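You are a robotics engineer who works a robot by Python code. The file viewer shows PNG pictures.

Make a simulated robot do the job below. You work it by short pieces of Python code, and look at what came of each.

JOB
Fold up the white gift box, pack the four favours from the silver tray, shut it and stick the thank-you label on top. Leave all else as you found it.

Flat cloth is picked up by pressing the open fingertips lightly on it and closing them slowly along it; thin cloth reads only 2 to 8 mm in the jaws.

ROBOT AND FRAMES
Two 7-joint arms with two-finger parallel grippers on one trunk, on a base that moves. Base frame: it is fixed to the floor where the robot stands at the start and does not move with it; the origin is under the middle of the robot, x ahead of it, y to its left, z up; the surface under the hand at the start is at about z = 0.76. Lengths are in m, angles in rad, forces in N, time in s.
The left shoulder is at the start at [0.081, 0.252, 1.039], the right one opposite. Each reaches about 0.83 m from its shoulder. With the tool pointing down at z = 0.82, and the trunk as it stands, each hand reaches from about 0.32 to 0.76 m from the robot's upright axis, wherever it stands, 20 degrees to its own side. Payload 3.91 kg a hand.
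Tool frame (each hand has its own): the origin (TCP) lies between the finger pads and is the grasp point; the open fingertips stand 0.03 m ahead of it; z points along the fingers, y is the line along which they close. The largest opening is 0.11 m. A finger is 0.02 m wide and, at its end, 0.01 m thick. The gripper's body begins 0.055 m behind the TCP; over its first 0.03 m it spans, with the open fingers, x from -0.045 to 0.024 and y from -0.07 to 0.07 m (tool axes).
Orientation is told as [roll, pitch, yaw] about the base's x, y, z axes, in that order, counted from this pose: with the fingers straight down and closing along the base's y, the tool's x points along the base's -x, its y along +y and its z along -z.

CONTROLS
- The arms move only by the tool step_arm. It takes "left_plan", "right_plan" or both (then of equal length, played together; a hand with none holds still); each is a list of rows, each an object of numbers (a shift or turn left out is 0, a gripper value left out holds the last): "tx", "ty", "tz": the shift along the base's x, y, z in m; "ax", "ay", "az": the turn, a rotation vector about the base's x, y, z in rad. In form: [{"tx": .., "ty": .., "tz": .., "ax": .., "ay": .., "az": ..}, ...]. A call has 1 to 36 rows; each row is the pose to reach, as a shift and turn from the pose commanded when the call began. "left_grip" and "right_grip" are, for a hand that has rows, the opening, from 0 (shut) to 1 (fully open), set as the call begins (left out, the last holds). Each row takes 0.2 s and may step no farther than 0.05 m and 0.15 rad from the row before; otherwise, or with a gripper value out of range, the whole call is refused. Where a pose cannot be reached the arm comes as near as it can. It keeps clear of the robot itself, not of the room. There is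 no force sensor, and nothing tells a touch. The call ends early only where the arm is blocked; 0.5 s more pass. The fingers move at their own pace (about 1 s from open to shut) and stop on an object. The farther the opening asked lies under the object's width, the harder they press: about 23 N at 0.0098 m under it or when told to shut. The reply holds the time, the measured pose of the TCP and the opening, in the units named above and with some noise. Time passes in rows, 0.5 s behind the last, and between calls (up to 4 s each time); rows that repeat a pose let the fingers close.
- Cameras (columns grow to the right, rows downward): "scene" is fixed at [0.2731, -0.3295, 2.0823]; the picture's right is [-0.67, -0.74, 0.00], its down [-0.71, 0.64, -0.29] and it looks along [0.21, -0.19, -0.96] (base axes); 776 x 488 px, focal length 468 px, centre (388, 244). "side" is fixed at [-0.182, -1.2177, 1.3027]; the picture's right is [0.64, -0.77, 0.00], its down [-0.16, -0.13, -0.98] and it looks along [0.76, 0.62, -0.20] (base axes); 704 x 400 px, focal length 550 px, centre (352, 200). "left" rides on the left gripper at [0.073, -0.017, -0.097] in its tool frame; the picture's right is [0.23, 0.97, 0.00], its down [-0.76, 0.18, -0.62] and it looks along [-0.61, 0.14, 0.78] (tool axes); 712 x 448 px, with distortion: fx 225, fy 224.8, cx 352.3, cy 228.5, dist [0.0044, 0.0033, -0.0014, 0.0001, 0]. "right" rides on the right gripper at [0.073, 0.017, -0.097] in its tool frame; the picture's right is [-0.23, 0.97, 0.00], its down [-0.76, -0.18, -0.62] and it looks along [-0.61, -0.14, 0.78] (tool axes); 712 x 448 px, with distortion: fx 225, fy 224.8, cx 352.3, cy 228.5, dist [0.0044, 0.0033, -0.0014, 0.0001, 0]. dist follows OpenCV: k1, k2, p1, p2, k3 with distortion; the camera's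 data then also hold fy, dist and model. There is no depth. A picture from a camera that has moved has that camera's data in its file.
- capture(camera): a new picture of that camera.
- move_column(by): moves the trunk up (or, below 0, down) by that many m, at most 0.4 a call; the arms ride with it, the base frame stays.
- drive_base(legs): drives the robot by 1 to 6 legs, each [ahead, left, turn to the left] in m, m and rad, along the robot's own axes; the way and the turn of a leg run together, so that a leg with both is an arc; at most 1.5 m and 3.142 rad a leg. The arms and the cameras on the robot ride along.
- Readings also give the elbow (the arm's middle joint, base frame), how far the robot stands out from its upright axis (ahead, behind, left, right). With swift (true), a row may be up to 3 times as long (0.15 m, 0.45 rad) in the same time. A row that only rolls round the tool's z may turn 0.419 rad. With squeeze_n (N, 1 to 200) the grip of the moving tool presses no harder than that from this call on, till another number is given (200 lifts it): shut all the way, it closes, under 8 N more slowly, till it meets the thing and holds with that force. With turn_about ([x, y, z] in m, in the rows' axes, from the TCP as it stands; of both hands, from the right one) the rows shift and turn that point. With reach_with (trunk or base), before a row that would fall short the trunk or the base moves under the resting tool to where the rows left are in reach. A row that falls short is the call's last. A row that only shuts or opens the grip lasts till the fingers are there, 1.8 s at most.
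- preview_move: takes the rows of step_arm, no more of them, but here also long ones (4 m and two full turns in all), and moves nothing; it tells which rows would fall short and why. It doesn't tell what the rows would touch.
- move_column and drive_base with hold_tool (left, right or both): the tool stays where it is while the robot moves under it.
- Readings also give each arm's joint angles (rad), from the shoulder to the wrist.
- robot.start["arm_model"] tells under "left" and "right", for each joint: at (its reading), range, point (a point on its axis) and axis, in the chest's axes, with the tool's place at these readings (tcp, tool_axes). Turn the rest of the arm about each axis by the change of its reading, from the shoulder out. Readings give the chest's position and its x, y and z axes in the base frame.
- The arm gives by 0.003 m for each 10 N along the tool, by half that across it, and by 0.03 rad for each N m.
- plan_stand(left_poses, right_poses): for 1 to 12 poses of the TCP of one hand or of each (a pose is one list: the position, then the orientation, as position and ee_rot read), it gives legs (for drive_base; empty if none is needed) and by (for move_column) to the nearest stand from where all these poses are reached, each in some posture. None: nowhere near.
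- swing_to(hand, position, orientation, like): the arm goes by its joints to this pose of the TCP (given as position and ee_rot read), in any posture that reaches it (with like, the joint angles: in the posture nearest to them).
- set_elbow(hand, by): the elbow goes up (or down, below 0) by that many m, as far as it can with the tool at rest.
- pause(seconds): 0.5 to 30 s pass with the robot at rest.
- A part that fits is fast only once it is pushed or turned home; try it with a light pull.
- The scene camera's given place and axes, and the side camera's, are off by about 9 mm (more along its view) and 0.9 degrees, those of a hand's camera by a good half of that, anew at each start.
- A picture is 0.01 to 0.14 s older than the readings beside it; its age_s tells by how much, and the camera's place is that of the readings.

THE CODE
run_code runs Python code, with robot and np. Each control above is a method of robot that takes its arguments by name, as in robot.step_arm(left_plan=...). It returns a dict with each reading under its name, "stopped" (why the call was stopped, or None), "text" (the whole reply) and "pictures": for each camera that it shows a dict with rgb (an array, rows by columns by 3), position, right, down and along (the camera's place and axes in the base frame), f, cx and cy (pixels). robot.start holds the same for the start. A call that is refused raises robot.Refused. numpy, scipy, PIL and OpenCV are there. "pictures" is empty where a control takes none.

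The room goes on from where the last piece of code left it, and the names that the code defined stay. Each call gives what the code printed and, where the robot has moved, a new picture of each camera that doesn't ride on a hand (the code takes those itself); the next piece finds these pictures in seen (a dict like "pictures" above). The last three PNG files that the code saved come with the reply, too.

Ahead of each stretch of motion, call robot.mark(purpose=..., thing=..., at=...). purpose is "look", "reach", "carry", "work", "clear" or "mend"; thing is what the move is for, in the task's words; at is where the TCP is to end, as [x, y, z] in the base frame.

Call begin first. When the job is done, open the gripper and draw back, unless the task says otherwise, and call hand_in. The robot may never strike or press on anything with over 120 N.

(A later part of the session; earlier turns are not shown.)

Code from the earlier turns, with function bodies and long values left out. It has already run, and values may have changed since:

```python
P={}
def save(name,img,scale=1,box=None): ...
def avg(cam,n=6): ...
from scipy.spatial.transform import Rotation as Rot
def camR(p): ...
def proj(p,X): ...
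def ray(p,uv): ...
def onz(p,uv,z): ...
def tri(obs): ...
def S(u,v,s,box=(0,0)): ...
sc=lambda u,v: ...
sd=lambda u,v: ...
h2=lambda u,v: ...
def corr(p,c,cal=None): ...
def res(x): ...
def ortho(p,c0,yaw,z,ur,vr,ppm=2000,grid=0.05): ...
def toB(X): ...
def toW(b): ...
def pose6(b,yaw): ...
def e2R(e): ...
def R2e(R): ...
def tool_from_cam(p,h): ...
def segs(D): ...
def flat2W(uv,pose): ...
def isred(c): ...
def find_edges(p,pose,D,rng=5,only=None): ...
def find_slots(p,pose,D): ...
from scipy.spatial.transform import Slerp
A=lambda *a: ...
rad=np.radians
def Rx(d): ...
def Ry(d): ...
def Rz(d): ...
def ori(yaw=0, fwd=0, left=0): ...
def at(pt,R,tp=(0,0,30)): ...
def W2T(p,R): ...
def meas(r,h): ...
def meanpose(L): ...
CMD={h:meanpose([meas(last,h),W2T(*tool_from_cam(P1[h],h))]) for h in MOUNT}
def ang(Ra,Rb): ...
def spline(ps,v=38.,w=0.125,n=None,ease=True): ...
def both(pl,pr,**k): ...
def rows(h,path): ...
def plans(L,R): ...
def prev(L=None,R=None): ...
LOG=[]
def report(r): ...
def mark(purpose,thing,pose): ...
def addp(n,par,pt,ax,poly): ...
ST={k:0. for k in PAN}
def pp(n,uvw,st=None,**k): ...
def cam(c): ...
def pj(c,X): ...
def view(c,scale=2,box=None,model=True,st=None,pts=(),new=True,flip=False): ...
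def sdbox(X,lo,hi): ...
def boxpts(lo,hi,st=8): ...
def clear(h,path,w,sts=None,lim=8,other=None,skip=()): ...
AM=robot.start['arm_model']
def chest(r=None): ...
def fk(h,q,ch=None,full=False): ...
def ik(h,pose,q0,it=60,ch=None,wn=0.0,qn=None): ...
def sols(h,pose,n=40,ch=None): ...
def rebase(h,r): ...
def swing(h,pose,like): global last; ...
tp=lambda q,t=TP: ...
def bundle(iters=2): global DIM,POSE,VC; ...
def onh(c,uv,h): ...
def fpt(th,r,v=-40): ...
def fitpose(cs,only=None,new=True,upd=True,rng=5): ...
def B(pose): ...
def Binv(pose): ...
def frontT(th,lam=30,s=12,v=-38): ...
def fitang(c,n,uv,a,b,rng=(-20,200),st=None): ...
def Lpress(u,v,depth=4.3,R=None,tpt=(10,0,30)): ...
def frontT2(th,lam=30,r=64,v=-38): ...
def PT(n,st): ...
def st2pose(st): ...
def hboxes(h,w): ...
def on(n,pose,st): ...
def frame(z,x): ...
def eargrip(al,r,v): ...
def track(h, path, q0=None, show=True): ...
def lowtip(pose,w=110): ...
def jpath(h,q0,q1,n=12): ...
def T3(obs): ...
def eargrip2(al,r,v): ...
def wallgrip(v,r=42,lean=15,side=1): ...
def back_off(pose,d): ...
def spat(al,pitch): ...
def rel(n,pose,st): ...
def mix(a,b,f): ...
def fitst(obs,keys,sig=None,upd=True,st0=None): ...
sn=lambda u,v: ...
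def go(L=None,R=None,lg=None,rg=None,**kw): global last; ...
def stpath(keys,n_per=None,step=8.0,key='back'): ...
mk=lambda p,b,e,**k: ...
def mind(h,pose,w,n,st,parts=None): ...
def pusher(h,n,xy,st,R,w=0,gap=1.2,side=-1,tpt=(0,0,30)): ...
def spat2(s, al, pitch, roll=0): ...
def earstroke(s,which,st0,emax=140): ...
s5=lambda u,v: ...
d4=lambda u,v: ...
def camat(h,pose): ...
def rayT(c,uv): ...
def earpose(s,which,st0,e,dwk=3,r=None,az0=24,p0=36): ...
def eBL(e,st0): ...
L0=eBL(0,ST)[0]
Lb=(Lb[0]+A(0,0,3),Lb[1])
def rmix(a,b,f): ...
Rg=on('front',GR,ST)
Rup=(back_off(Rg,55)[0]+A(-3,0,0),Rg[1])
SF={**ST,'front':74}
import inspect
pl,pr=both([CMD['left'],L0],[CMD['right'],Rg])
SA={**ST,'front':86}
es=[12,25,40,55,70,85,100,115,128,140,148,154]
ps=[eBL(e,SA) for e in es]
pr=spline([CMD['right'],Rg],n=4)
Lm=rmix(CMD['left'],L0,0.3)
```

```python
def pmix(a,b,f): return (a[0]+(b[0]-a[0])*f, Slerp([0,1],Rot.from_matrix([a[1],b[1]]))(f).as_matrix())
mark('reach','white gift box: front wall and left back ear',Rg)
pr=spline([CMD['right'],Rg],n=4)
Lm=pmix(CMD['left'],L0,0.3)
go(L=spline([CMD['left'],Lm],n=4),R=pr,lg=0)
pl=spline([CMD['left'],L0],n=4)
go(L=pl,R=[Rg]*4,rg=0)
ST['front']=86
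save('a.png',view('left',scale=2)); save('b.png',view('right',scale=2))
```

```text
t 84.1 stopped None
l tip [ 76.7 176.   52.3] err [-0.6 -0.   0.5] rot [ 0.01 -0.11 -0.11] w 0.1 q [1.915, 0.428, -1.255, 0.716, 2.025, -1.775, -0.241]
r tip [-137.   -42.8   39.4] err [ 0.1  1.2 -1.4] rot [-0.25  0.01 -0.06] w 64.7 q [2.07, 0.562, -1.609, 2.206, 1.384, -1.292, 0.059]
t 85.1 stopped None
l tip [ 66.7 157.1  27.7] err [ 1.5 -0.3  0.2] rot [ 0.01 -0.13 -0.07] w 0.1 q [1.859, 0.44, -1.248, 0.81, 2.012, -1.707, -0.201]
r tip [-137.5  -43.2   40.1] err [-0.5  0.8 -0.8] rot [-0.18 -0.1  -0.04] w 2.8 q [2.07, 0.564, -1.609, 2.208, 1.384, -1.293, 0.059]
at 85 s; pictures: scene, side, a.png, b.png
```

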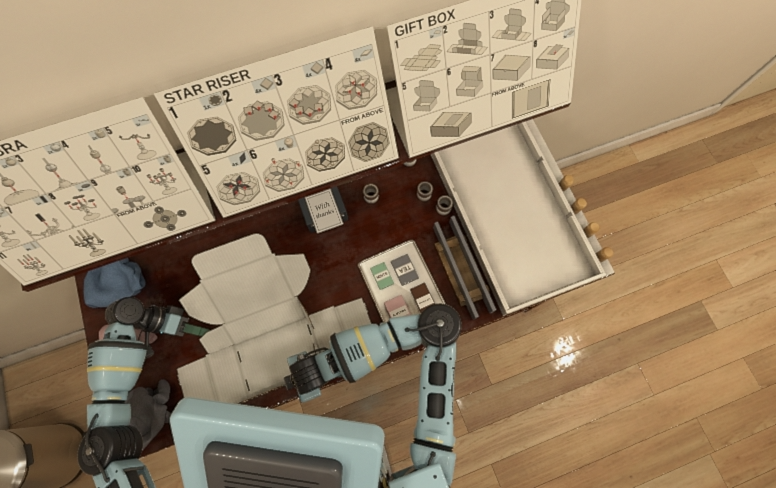

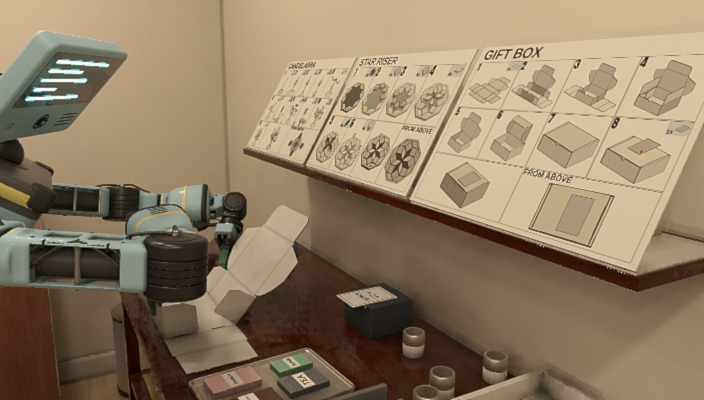

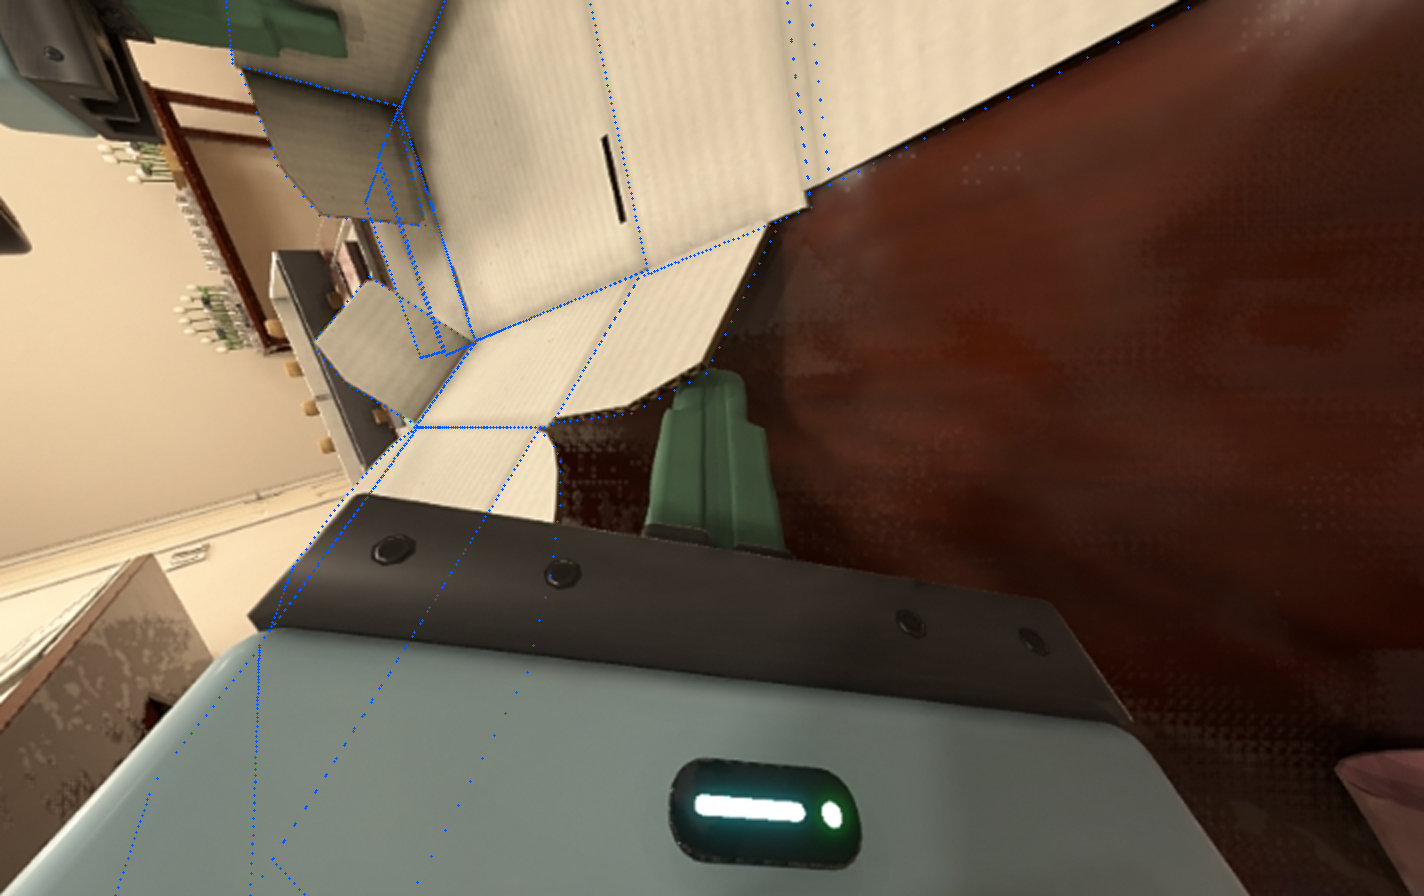

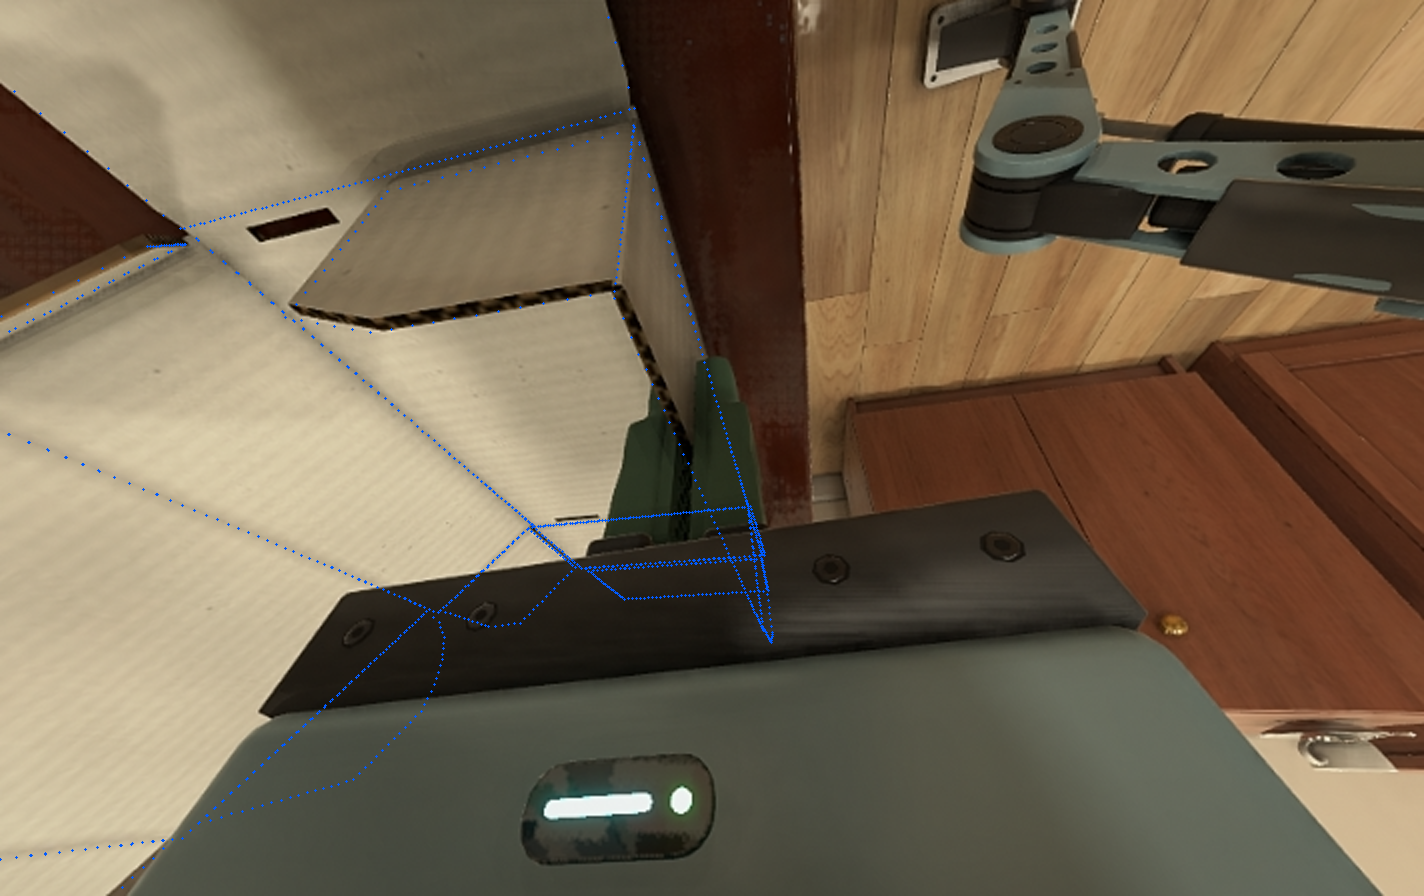

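```python
SA={**ST,'front':86}
es=[8,20,34,49,64,79,94,109,123,135,145,152,155]
ps=[eBL(e,SA) for e in es]; pl=[p for p,s in ps]
Rh=(Rg[0]+A(0,0,-1.5),Rg[1])
prev(L=pl,R=[Rh])
mark('work','white gift box: fold the left back ear in',pl[-1])
go(L=pl,R=[Rh])
stx=ps[-1][1]
save('a.png',view('left',scale=2,st=stx)); save('b.png',view('right',scale=2,st=stx)); save('c.png',view('scene',scale=4,box=(140,220,360,420),st=stx))
```

```text
preview: every row is in reach
t 88.1 stopped None
l tip [18.7 60.1 45.1] err [-1.5 -0.   1.4] rot [-0.16  0.1  -0.13] w 0.1 q [1.805, 0.764, -1.367, 1.902, 1.353, -0.885, 1.531]
r tip [-137.6  -43.8   40.4] err [-0.7  0.3  1.1] rot [-0.25 -0.14 -0.29] w 2.8 q [2.073, 0.564, -1.606, 2.211, 1.384, -1.295, 0.066]
at 88 s; pictures: scene, side, a.png, b.png, c.png
```

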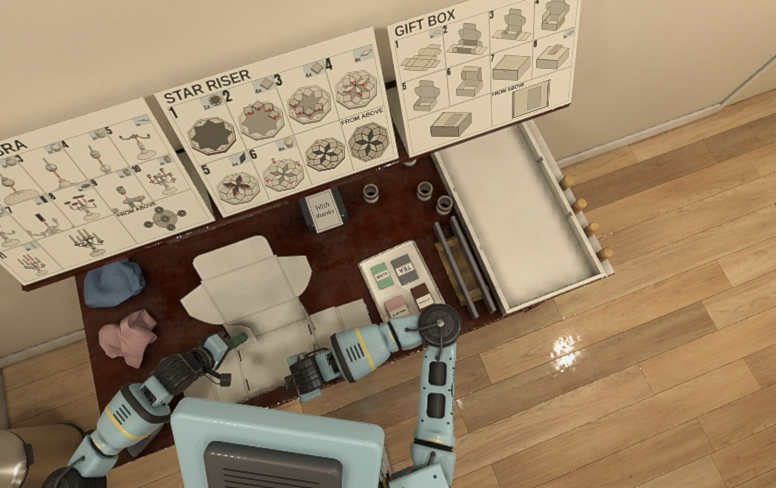

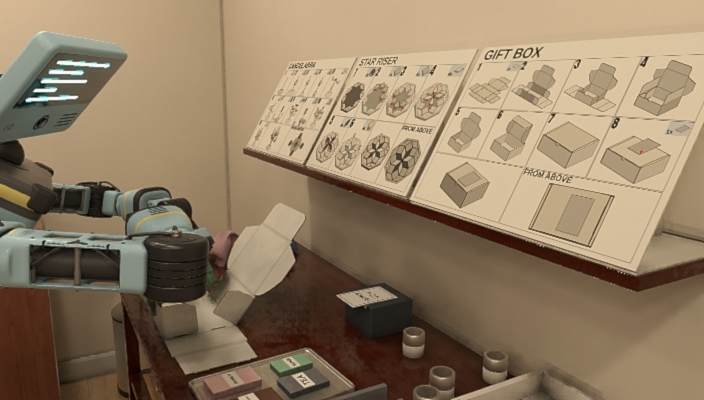

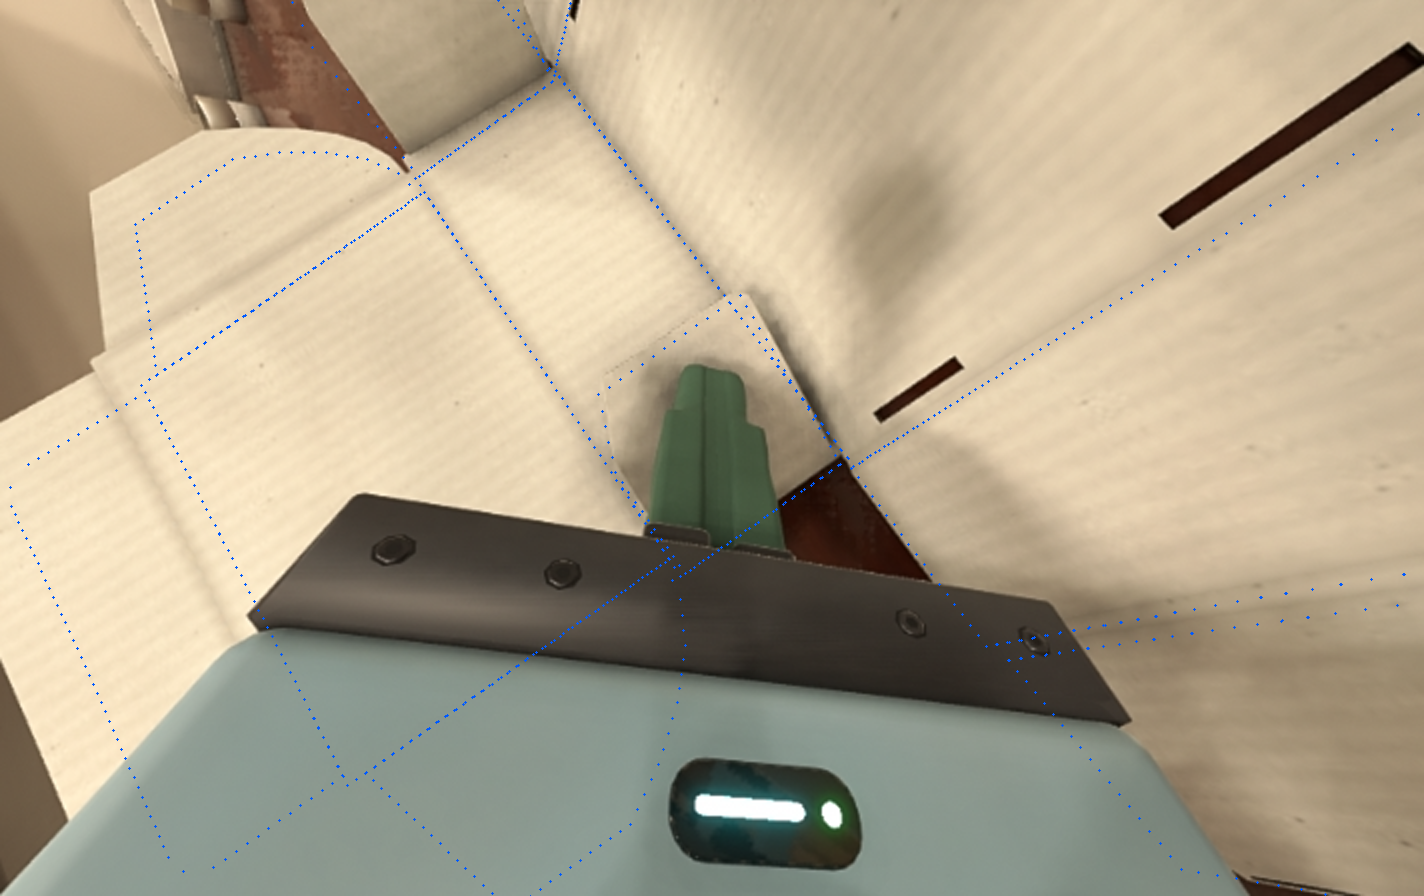

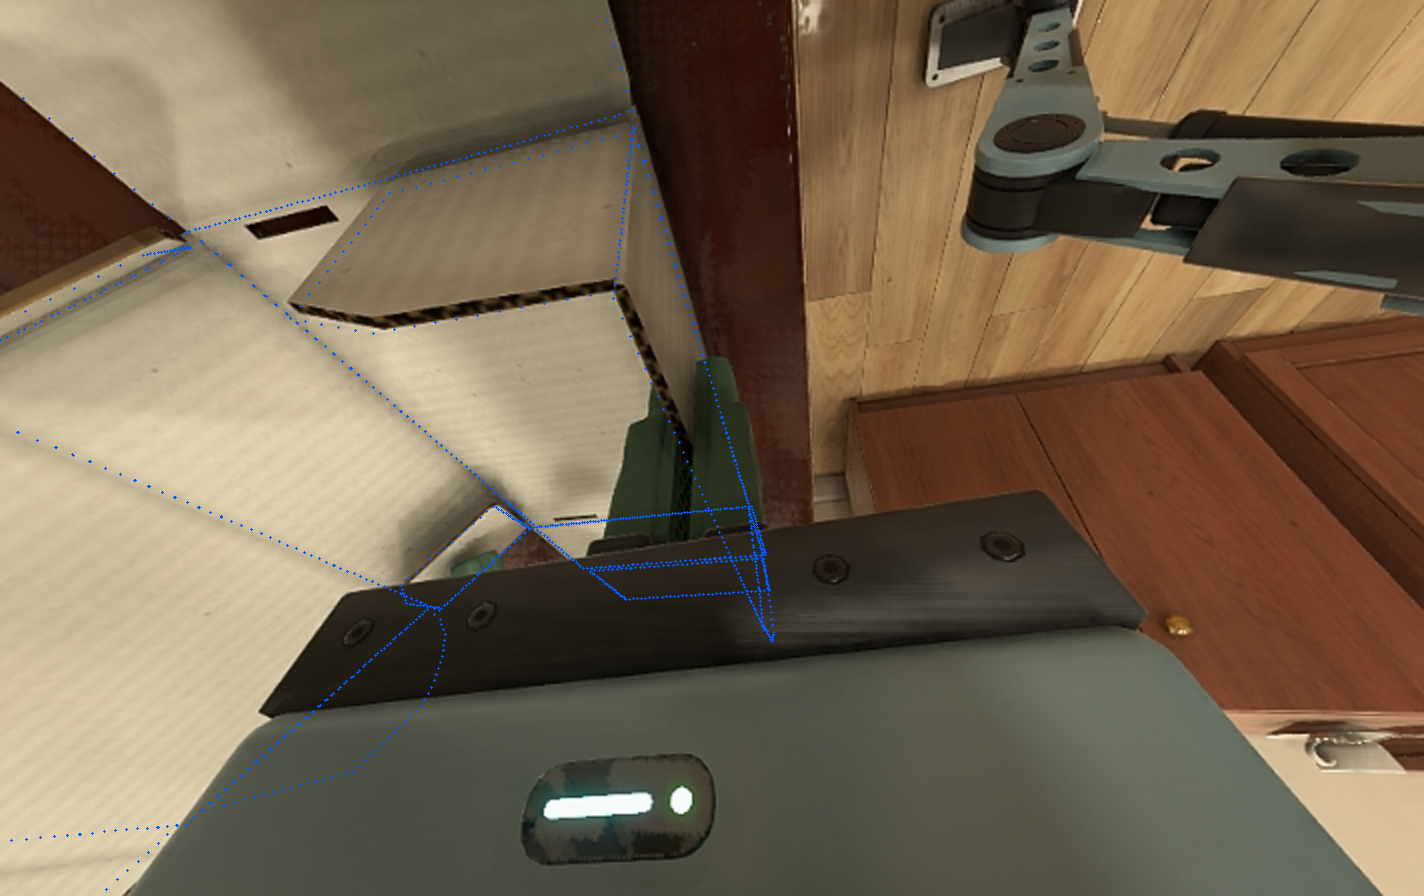

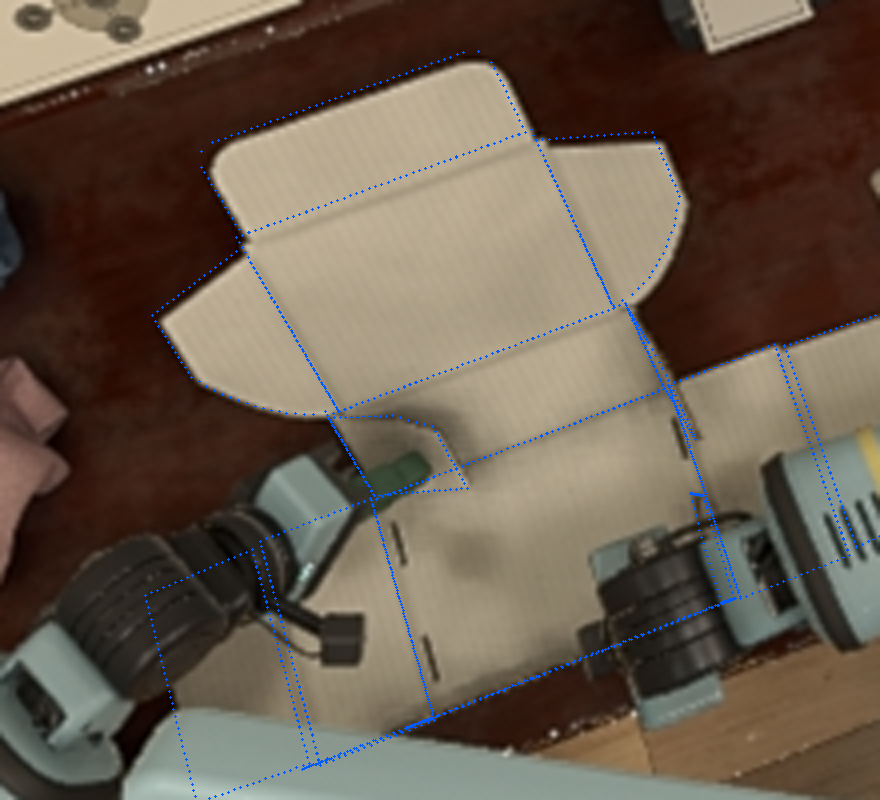

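```python
obs=[('left','flapR',(273,-167),S(91,193,2)),('left','lid',(305,-97),S(92,362,2)),('left','back',(155,-105),S(405,157,2)),('left','eBL',(80,178),S(746,292,2)),('left','eBL',(138,178),S(606,374,2)),
 ('right','eBL',(80,178),S(497,505,2)),('scene','flapL',(273,167),S(160,321,4,(140,220))),('scene','flapR',(273,-167),S(662,143,4,(140,220)))]
o=fitst(obs,['back','eBL','lid'],st0=stx,upd=False)
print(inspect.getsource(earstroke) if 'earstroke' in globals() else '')
for k,v in enumerate(LOG[-14:]):
    print(v[0],[np.round(tp(v[1][h],(0,0,30))) for h in('left','right')])
```

```text
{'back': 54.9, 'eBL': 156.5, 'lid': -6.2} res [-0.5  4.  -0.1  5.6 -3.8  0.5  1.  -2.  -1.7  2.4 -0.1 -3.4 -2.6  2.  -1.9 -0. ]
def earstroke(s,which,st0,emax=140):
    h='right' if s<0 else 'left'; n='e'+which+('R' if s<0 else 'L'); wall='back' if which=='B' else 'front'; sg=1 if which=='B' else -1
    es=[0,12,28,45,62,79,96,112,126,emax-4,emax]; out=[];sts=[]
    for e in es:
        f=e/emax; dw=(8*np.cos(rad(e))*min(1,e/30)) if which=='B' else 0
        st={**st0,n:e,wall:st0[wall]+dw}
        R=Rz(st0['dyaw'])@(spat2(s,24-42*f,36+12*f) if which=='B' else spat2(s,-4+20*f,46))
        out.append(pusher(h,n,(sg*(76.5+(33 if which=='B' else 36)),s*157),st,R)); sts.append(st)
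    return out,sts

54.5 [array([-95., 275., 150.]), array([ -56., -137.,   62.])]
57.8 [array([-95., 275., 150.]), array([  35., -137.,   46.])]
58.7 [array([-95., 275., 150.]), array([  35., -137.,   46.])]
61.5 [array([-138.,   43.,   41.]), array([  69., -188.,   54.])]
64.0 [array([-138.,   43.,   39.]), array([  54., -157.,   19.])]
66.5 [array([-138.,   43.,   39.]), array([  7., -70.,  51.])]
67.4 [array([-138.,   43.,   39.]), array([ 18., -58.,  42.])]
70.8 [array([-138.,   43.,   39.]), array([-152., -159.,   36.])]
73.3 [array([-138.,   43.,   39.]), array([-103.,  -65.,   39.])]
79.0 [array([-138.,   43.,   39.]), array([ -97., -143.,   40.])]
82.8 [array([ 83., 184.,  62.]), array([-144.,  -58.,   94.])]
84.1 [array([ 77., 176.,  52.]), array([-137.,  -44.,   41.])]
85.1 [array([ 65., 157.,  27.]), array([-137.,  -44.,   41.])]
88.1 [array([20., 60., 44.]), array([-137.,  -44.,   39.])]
at 88 s; pictures: none, as the robot has not moved
```

```python
SB={**SA,'back':51}
ret=[eBL(e,SB)[0] for e in (148,135,118,100,82,68)]
F0=earpose(1,'F',SA,-6)[0]
w1=back_off(pmix(ret[-1],F0,0.15),45); w1=(w1[0]+A(0,12,0),w1[1])
w2=back_off(pmix(ret[-1],F0,0.6),72)
w3=back_off(F0,55)
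way=spline([ret[-1],w1,w2,w3,F0],v=40)
path=ret+way
for p in path: print(np.round(tp(p,(0,0,30))))
sx={**SB,'eBL':75}
clear('left',way,0,sx,other=(Rh,3))
q=track('left',path)
es=[8,20,34,49,64,79,94,109,123,135,145,152,156]
psF=[earpose(1,'F',SA,e) for e in es]
clear('left',[p for p,s in psF],0,[{**s,'eBL':88} for p,s in psF],other=(Rh,3),lim=15)
q=track('left',[p for p,s in psF],q0=q[-1])
```

```text
[14. 64. 47.]
[ 7. 73. 53.]
[ 1. 87. 58.]
[ -3. 104.  60.]
[ -1. 121.  59.]
[  5. 134.  58.]
[  1. 153.  70.]
[-14. 178.  86.]
[-41. 188.  93.]
[-79. 194.  96.]
[-117.  195.   94.]
[-156.  193.   83.]
[-163.  185.   66.]
[-162.  165.   46.]
[-160.  153.   35.]
clear left {('fin-', 'eFL'): (7.5, 8)}
[ 1.81  0.78 -1.36  1.91  1.41 -0.89  1.46] err 0.0 wrist [-40. 200. 211.] elbow [-203.  462.  204.]
[ 1.81  0.81 -1.35  1.9   1.52 -0.9   1.3 ] err 0.0 wrist [-35. 214. 216.] elbow [-209.  469.  208.]
[ 1.81  0.84 -1.33  1.87  1.67 -0.94  1.1 ] err 0.0 wrist [-26. 233. 220.] elbow [-215.  477.  210.]
[ 1.8   0.86 -1.3   1.81  1.8  -1.01  0.88] err 0.0 wrist [-13. 253. 221.] elbow [-220.  482.  210.]
[ 1.79  0.85 -1.28  1.73  1.91 -1.11  0.67] err 0.0 wrist [  7. 272. 220.] elbow [-219.  481.  209.]
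[ 1.79  0.83 -1.26  1.63  1.98 -1.2   0.52] err 0.0 wrist [ 27. 284. 218.] elbow [-215.  476.  208.]
[ 1.8   0.89 -1.24  1.66  2.   -1.22  0.52] err 0.0 wrist [ 20. 303. 230.] elbow [-226.  489.  214.]
[ 1.81  0.98 -1.22  1.73  2.03 -1.23  0.53] err 0.0 wrist [  2. 329. 246.] elbow [-247.  510.  224.]
[ 1.79  1.08 -1.21  1.87  2.03 -1.18  0.6 ] err 0.0 wrist [-31. 340. 252.] elbow [-274.  530.  230.]
[ 1.76  1.2  -1.21  2.04  2.02 -1.1   0.68] err 0.0 wrist [-76. 346. 255.] elbow [-307.  550.  239.]
[ 1.73  1.31 -1.21  2.2   1.99 -1.01  0.76] err 0.0 wrist [-121.  347.  253.] elbow [-340.  565.  249.]
[ 1.69  1.42 -1.24  2.36  1.92 -0.9   0.83] err 0.0 wrist [-167.  345.  241.] elbow [-372.  575.  258.]
[ 1.65  1.42 -1.27  2.39  1.84 -0.84  0.88] err 0.0 wrist [-178.  338.  225.] elbow [-373.  575.  255.]
[ 1.63  1.34 -1.31  2.39  1.71 -0.8   0.97] err 0.0 wrist [-176.  317.  205.] elbow [-353.  568.  239.]
[ 1.61  1.3  -1.33  2.38  1.65 -0.79  1.02] err 0.0 wrist [-175.  305.  194.] elbow [-341.  562.  230.]
clear left {('tip+', 'eFL'): (3.6, 0), ('fin+', 'eFL'): (4.2, 0), ('tip-', 'eFL'): (1.2, 1), ('fin-', 'eFL'): (1.2, 0)}
[ 1.63  1.27 -1.32  2.31  1.73 -0.83  0.92] err 0.0 wrist [-155.  309.  195.] elbow [-333.  559.  228.]
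[ 1.64  1.24 -1.31  2.26  1.78 -0.86  0.86] err 0.0 wrist [-138.  309.  196.] elbow [-323.  555.  225.]
[ 1.65  1.19 -1.3   2.2   1.82 -0.9   0.8 ] err 0.0 wrist [-120.  307.  196.] elbow [-311.  548.  220.]
[ 1.67  1.14 -1.3   2.13  1.84 -0.94  0.76] err 0.0 wrist [-102.  300.  197.] elbow [-296.  539.  215.]
[ 1.69  1.07 -1.29  2.08  1.86 -0.98  0.74] err 0.0 wrist [-85. 288. 198.] elbow [-279.  528.  210.]
[ 1.7   1.02 -1.3   2.03  1.87 -1.01  0.72] err 0.0 wrist [-72. 275. 199.] elbow [-264.  517.  205.]
[ 1.71  0.96 -1.3   2.    1.86 -1.03  0.71] err 0.0 wrist [-63. 259. 199.] elbow [-249.  505.  201.]
[ 1.72  0.92 -1.31  1.98  1.86 -1.05  0.7 ] err 0.0 wrist [-57. 245. 199.] elbow [-239.  495.  198.]
[ 1.73  0.88 -1.31  1.97  1.86 -1.06  0.69] err 0.0 wrist [-55. 233. 199.] elbow [-230.  487.  196.]
[ 1.73  0.85 -1.32  1.96  1.86 -1.07  0.69] err 0.0 wrist [-55. 223. 198.] elbow [-225.  481.  194.]
[ 1.73  0.83 -1.32  1.97  1.86 -1.08  0.69] err 0.0 wrist [-56. 215. 198.] elbow [-221.  476.  193.]
[ 1.74  0.82 -1.33  1.97  1.86 -1.08  0.69] err 0.0 wrist [-58. 209. 198.] elbow [-218.  473.  191.]
[ 1.74  0.82 -1.33  1.98  1.85 -1.08  0.69] err 0.0 wrist [-60. 206. 197.] elbow [-217.  472.  191.]
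at 88 s; pictures: none, as the robot has not moved
```

```python
last=robot.pause(seconds=3.5)
mark('reach','white gift box: left front ear',F0)
go(L=path)
P['a']=P['left']
save('c.png',view('left',scale=2,st={**SB,'eBL':88},new=False))
pl=[p for p,s in psF]
mark('work','white gift box: fold the left front ear in',pl[-1])
go(L=pl)
stx={**psF[-1][1],'back':51,'eBL':88}
save('a.png',view('left',scale=2,st=stx)); save('b.png',view('scene',scale=4,box=(140,220,360,420),st=stx))
```

```text
t 95.1 stopped None
l tip [-158.8  151.5   35.4] err [ 1.3 -1.4 -0.1] rot [-0.12  0.35 -0.08] w 0.1 q [1.576, 1.283, -1.307, 2.363, 1.644, -0.792, 1.007]
r tip [-137.1  -43.2   40. ] err [-0.2  0.8  0.6] rot [-0.16 -0.12 -0.17] w 2.8 q [2.065, 0.564, -1.613, 2.206, 1.379, -1.29, 0.061]
t 98.1 stopped None
l tip [-106.6   59.3   39.7] err [-0.5 -1.5  0.5] rot [ 0.13  0.17 -0.17] w 0.1 q [1.71, 0.81, -1.307, 1.969, 1.843, -1.094, 0.686]
r tip [-137.4  -42.7   40.1] err [-0.5  1.3  0.7] rot [-0.15 -0.23 -0.23] w 2.8 q [2.066, 0.564, -1.611, 2.21, 1.377, -1.292, 0.063]
at 98 s; pictures: scene, side, c.png, a.png, b.png
```

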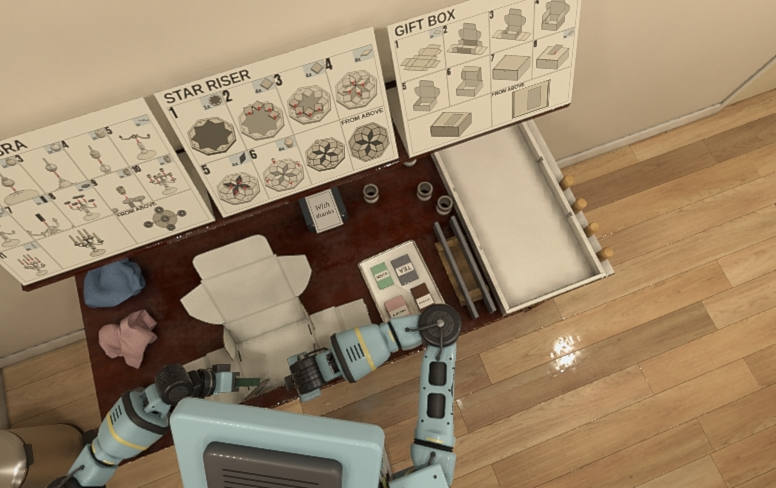

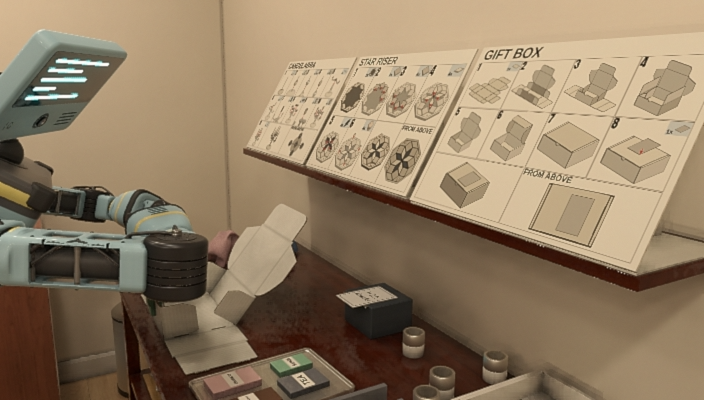

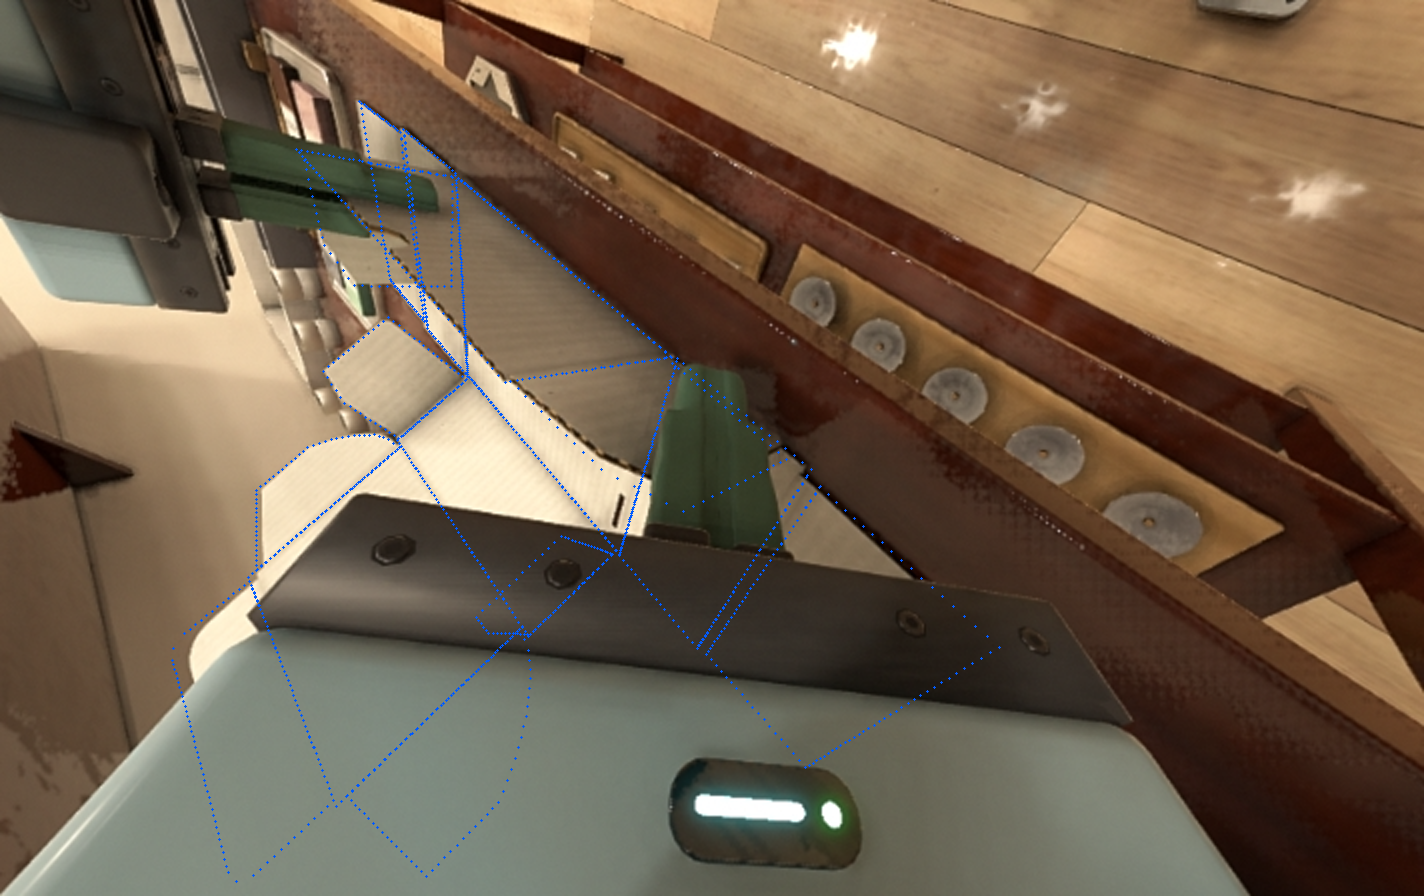

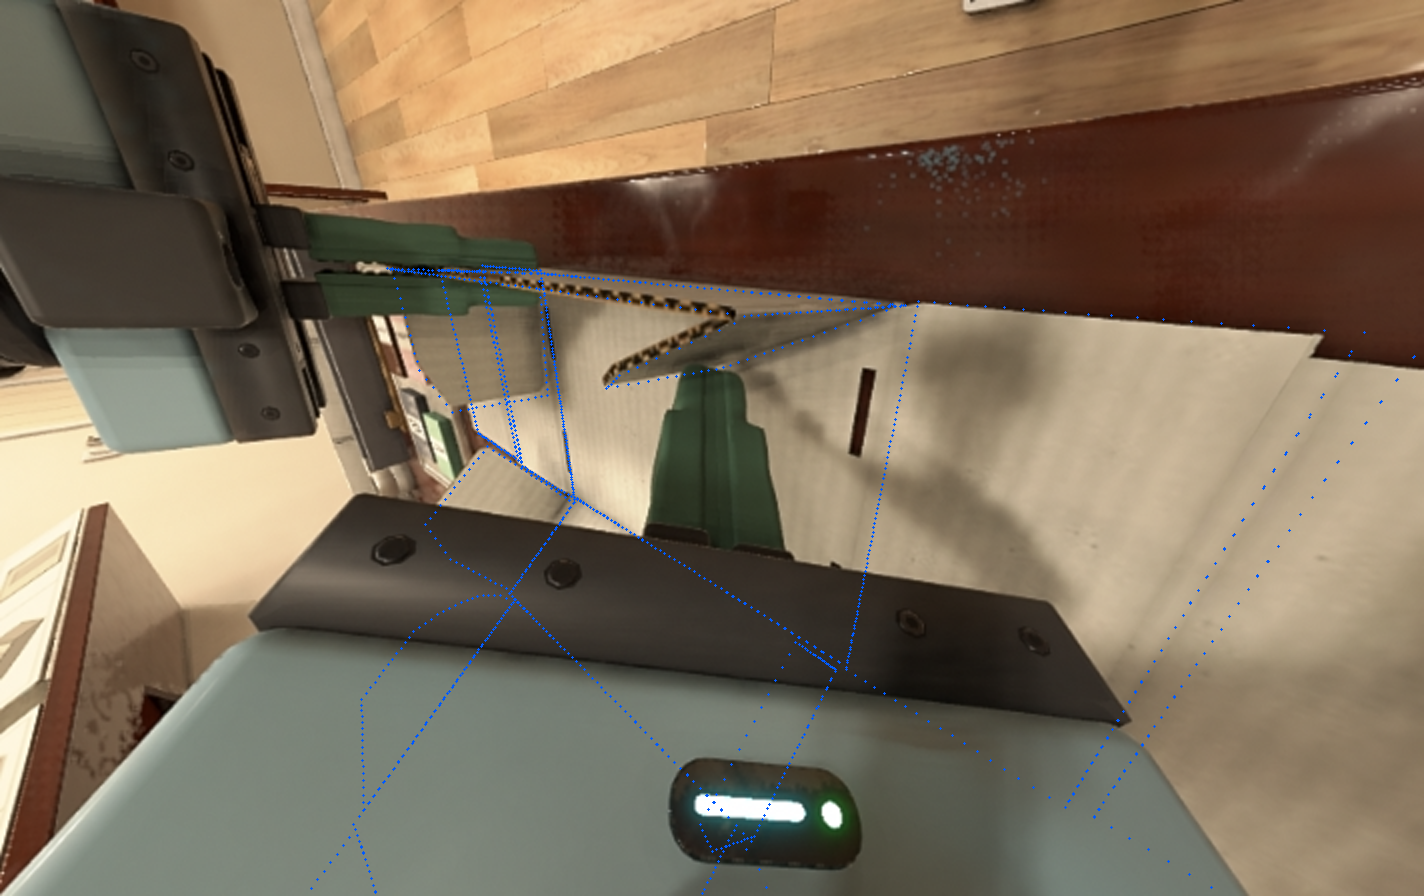

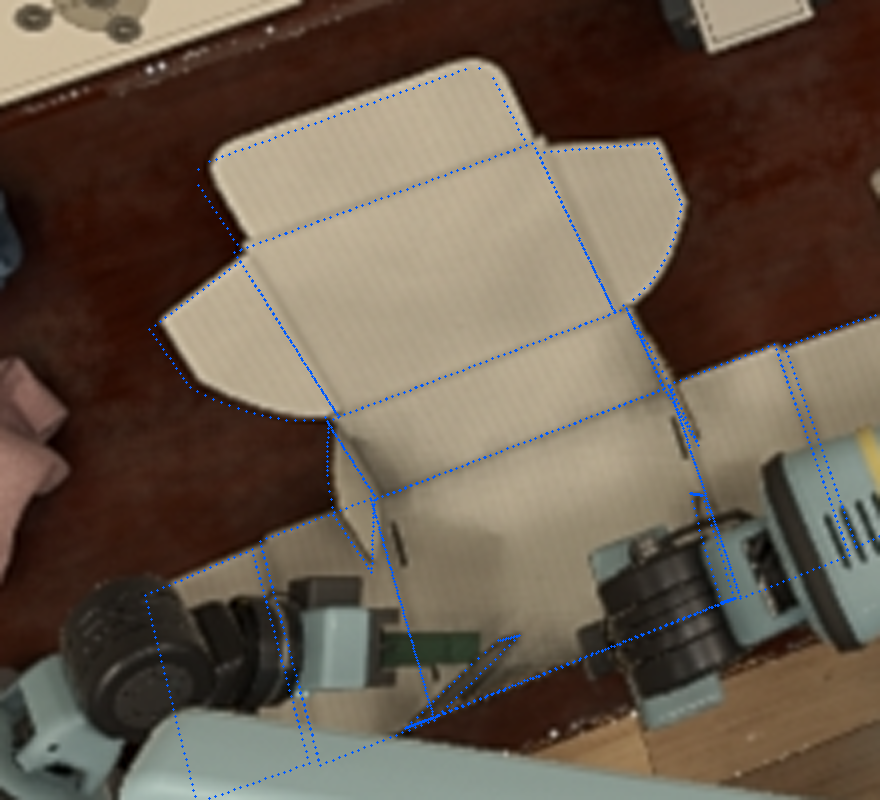

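```python
print({h:[np.round(j['range'],2).tolist() for j in AM[h]['joints']] if 'joints' in AM[h] else AM[h].keys() for h in AM})
ST.update(eBL=88,eFL=88,back=52,lid=-3)
def straddle(tau,ut,dh=0,v=105.3):
    R=ori(0,tau); return B(at((ut,v,2+10*np.sin(rad(tau))+dh),R))
Ls=straddle(22,8)
S88={**ST,'front':88}
clear('left',[back_off(Ls,d) for d in(80,60,40,20,0)],28,S88,other=(Rh,3),lim=12)
clear('left',[Ls],28,{**S88,'back':88,'lid':0},lim=12)
ret=[earpose(1,'F',SA,e)[0] for e in (149,136,119,101,85,74)]
w1=(ret[-1][0]-ret[-1][1][:,2]*40+A(0,4,8),pmix(ret[-1],Ls,0.2)[1])
Lpre=back_off(Ls,92)
w2=at(tp(Lpre,(0,0,30))+A(-2,22,6),pmix(ret[-1],Ls,0.7)[1])
way=spline([ret[-1],w1,w2,Lpre],v=40)
for p in ret+way: print(np.round(tp(p,(0,0,30))))
clear('left',way,0,{**SA,'eFL':80,'eBL':88},other=(Rh,3),lim=12)
clear('left',way,28,{**SA,'eFL':88,'eBL':88},other=(Rh,3),lim=12)
q=track('left',ret+way+[Ls])
```

```text
{'left': dict_keys(['at', 'range', 'point', 'axis', 'slides', 'tcp', 'tool_axes']), 'right': dict_keys(['at', 'range', 'point', 'axis', 'slides', 'tcp', 'tool_axes'])}
clear left {('tip+', 'eFL'): (11.8, 4), ('fin+', 'eFL'): (11.8, 4), ('tip+', 'base'): (10.8, 4), ('tip+', 'outL'): (0.9, 4), ('tip+', 'table'): (1.8, 4), ('tip-', 'base'): (1.2, 4), ('tip-', 'table'): (1.8, 4), ('body', 'eFL'): (-0.7, 4)}
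clear left {('tip+', 'base'): (10.8, 0), ('tip+', 'eFL'): (11.8, 0), ('tip+', 'eBL'): (11.8, 0), ('tip+', 'outL'): (0.9, 0), ('tip+', 'table'): (1.8, 0), ('fin+', 'eFL'): (11.8, 0), ('fin+', 'eBL'): (11.8, 0), ('tip-', 'base'): (1.2, 0), ('tip-', 'table'): (1.8, 0), ('body', 'eFL'): (-0.7, 0)}
[-101.   65.   40.]
[-94.  74.  40.]
[-88.  88.  40.]
[-86. 102.  41.]
[-88. 117.  40.]
[-92. 128.  40.]
[-89. 146.  55.]
[-86. 163.  74.]
[-86. 160.  84.]
[-87. 149.  91.]
[-88. 135.  96.]
[-88. 124.  97.]
[-87. 115.  96.]
[-86. 107.  93.]
[-86. 104.  91.]
clear left {('tip+', 'eFL'): (9.5, 8)}
clear left {}
[ 1.71  0.83 -1.3   1.97  1.84 -1.09  0.68] err 0.0 wrist [-57. 212. 198.] elbow [-221.  473.  190.]
[ 1.7   0.85 -1.29  1.96  1.85 -1.08  0.69] err 0.0 wrist [-55. 222. 198.] elbow [-226.  479.  192.]
[ 1.7   0.89 -1.29  1.97  1.85 -1.07  0.69] err 0.0 wrist [-55. 237. 199.] elbow [-235.  488.  195.]
[ 1.69  0.93 -1.28  1.99  1.85 -1.05  0.7 ] err 0.0 wrist [-60. 252. 199.] elbow [-246.  499.  198.]
[ 1.68  0.99 -1.27  2.01  1.85 -1.03  0.71] err 0.0 wrist [-68. 269. 199.] elbow [-259.  511.  202.]
[ 1.66  1.03 -1.27  2.04  1.85 -1.01  0.72] err 0.0 wrist [-76. 280. 198.] elbow [-271.  520.  205.]
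[ 1.71  1.07 -1.26  2.08  1.83 -1.05  0.76] err 0.0 wrist [-81. 289. 221.] elbow [-277.  528.  218.]
[ 1.79  1.11 -1.26  2.13  1.76 -1.12  0.86] err 0.0 wrist [-91. 290. 254.] elbow [-280.  533.  235.]
[ 1.85  1.07 -1.27  2.19  1.64 -1.18  1.02] err 0.0 wrist [-104.  268.  274.] elbow [-269.  528.  243.]
[ 1.92  1.01 -1.3   2.25  1.52 -1.26  1.18] err 0.0 wrist [-119.  238.  290.] elbow [-249.  515.  250.]
[ 1.97  0.92 -1.33  2.29  1.41 -1.36  1.34] err 0.0 wrist [-133.  203.  300.] elbow [-224.  495.  256.]
[ 2.02  0.82 -1.38  2.31  1.33 -1.47  1.47] err 0.0 wrist [-146.  170.  304.] elbow [-201.  471.  263.]
[ 2.07  0.72 -1.44  2.31  1.26 -1.56  1.58] err 0.0 wrist [-157.  138.  303.] elbow [-179.  445.  272.]
[ 2.12  0.64 -1.5   2.3   1.22 -1.62  1.66] err 0.0 wrist [-165.  114.  298.] elbow [-164.  422.  281.]
[ 2.15  0.6  -1.55  2.3   1.21 -1.64  1.7 ] err 0.0 wrist [-168.  103.  295.] elbow [-157.  411.  290.]
[ 2.02  0.59 -1.69  2.15  0.99 -1.49  1.63] err 0.0 wrist [-134.  103.  210.] elbow [-159.  409.  247.]
at 98 s; pictures: none, as the robot has not moved
```

```python
Ls=straddle(21,8); Lpre=back_off(Ls,92)
way=spline([ret[-1],w1,w2,Lpre],v=42)
last=robot.pause(seconds=3.5)
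mark('clear','white gift box: left front ear',ret[-1])
go(L=ret)
mark('reach','white gift box: left ears',Ls)
Rh2=on('front',rel('front',Rh,SA),{**SA,'front':88})
go(L=way,R=spline([Rh,Rh2],n=4),lg=28)
ST['front']=88
save('a.png',view('left',scale=2)); save('b.png',view('scene',scale=4,box=(140,220,360,420)))
```

```text
t 103.2 stopped None
l tip [-91.5 127.1  41.3] err [ 0.4 -1.2  1.1] rot [ 0.03 -0.03 -0.15] w 0.1 q [1.679, 1.03, -1.279, 2.04, 1.855, -1.007, 0.721]
r tip [-137.5  -42.4   40.1] err [-0.6  1.6  0.7] rot [-0.15 -0.23 -0.13] w 2.8 q [2.07, 0.564, -1.609, 2.21, 1.382, -1.292, 0.063]
t 105.4 stopped None
l tip [-83.2 105.1  90.9] err [ 1.3  1.1 -0.5] rot [-0.03  0.27  0.01] w 28.1 q [2.098, 0.6, -1.482, 2.276, 1.215, -1.684, 1.663]
r tip [-137.1  -43.8   40.6] err [-1.6  0.2  1.1] rot [-0.23 -0.29 -0.12] w 2.8 q [2.068, 0.564, -1.6, 2.187, 1.424, -1.293, 0.035]
at 105 s; pictures: scene, side, a.png, b.png
```

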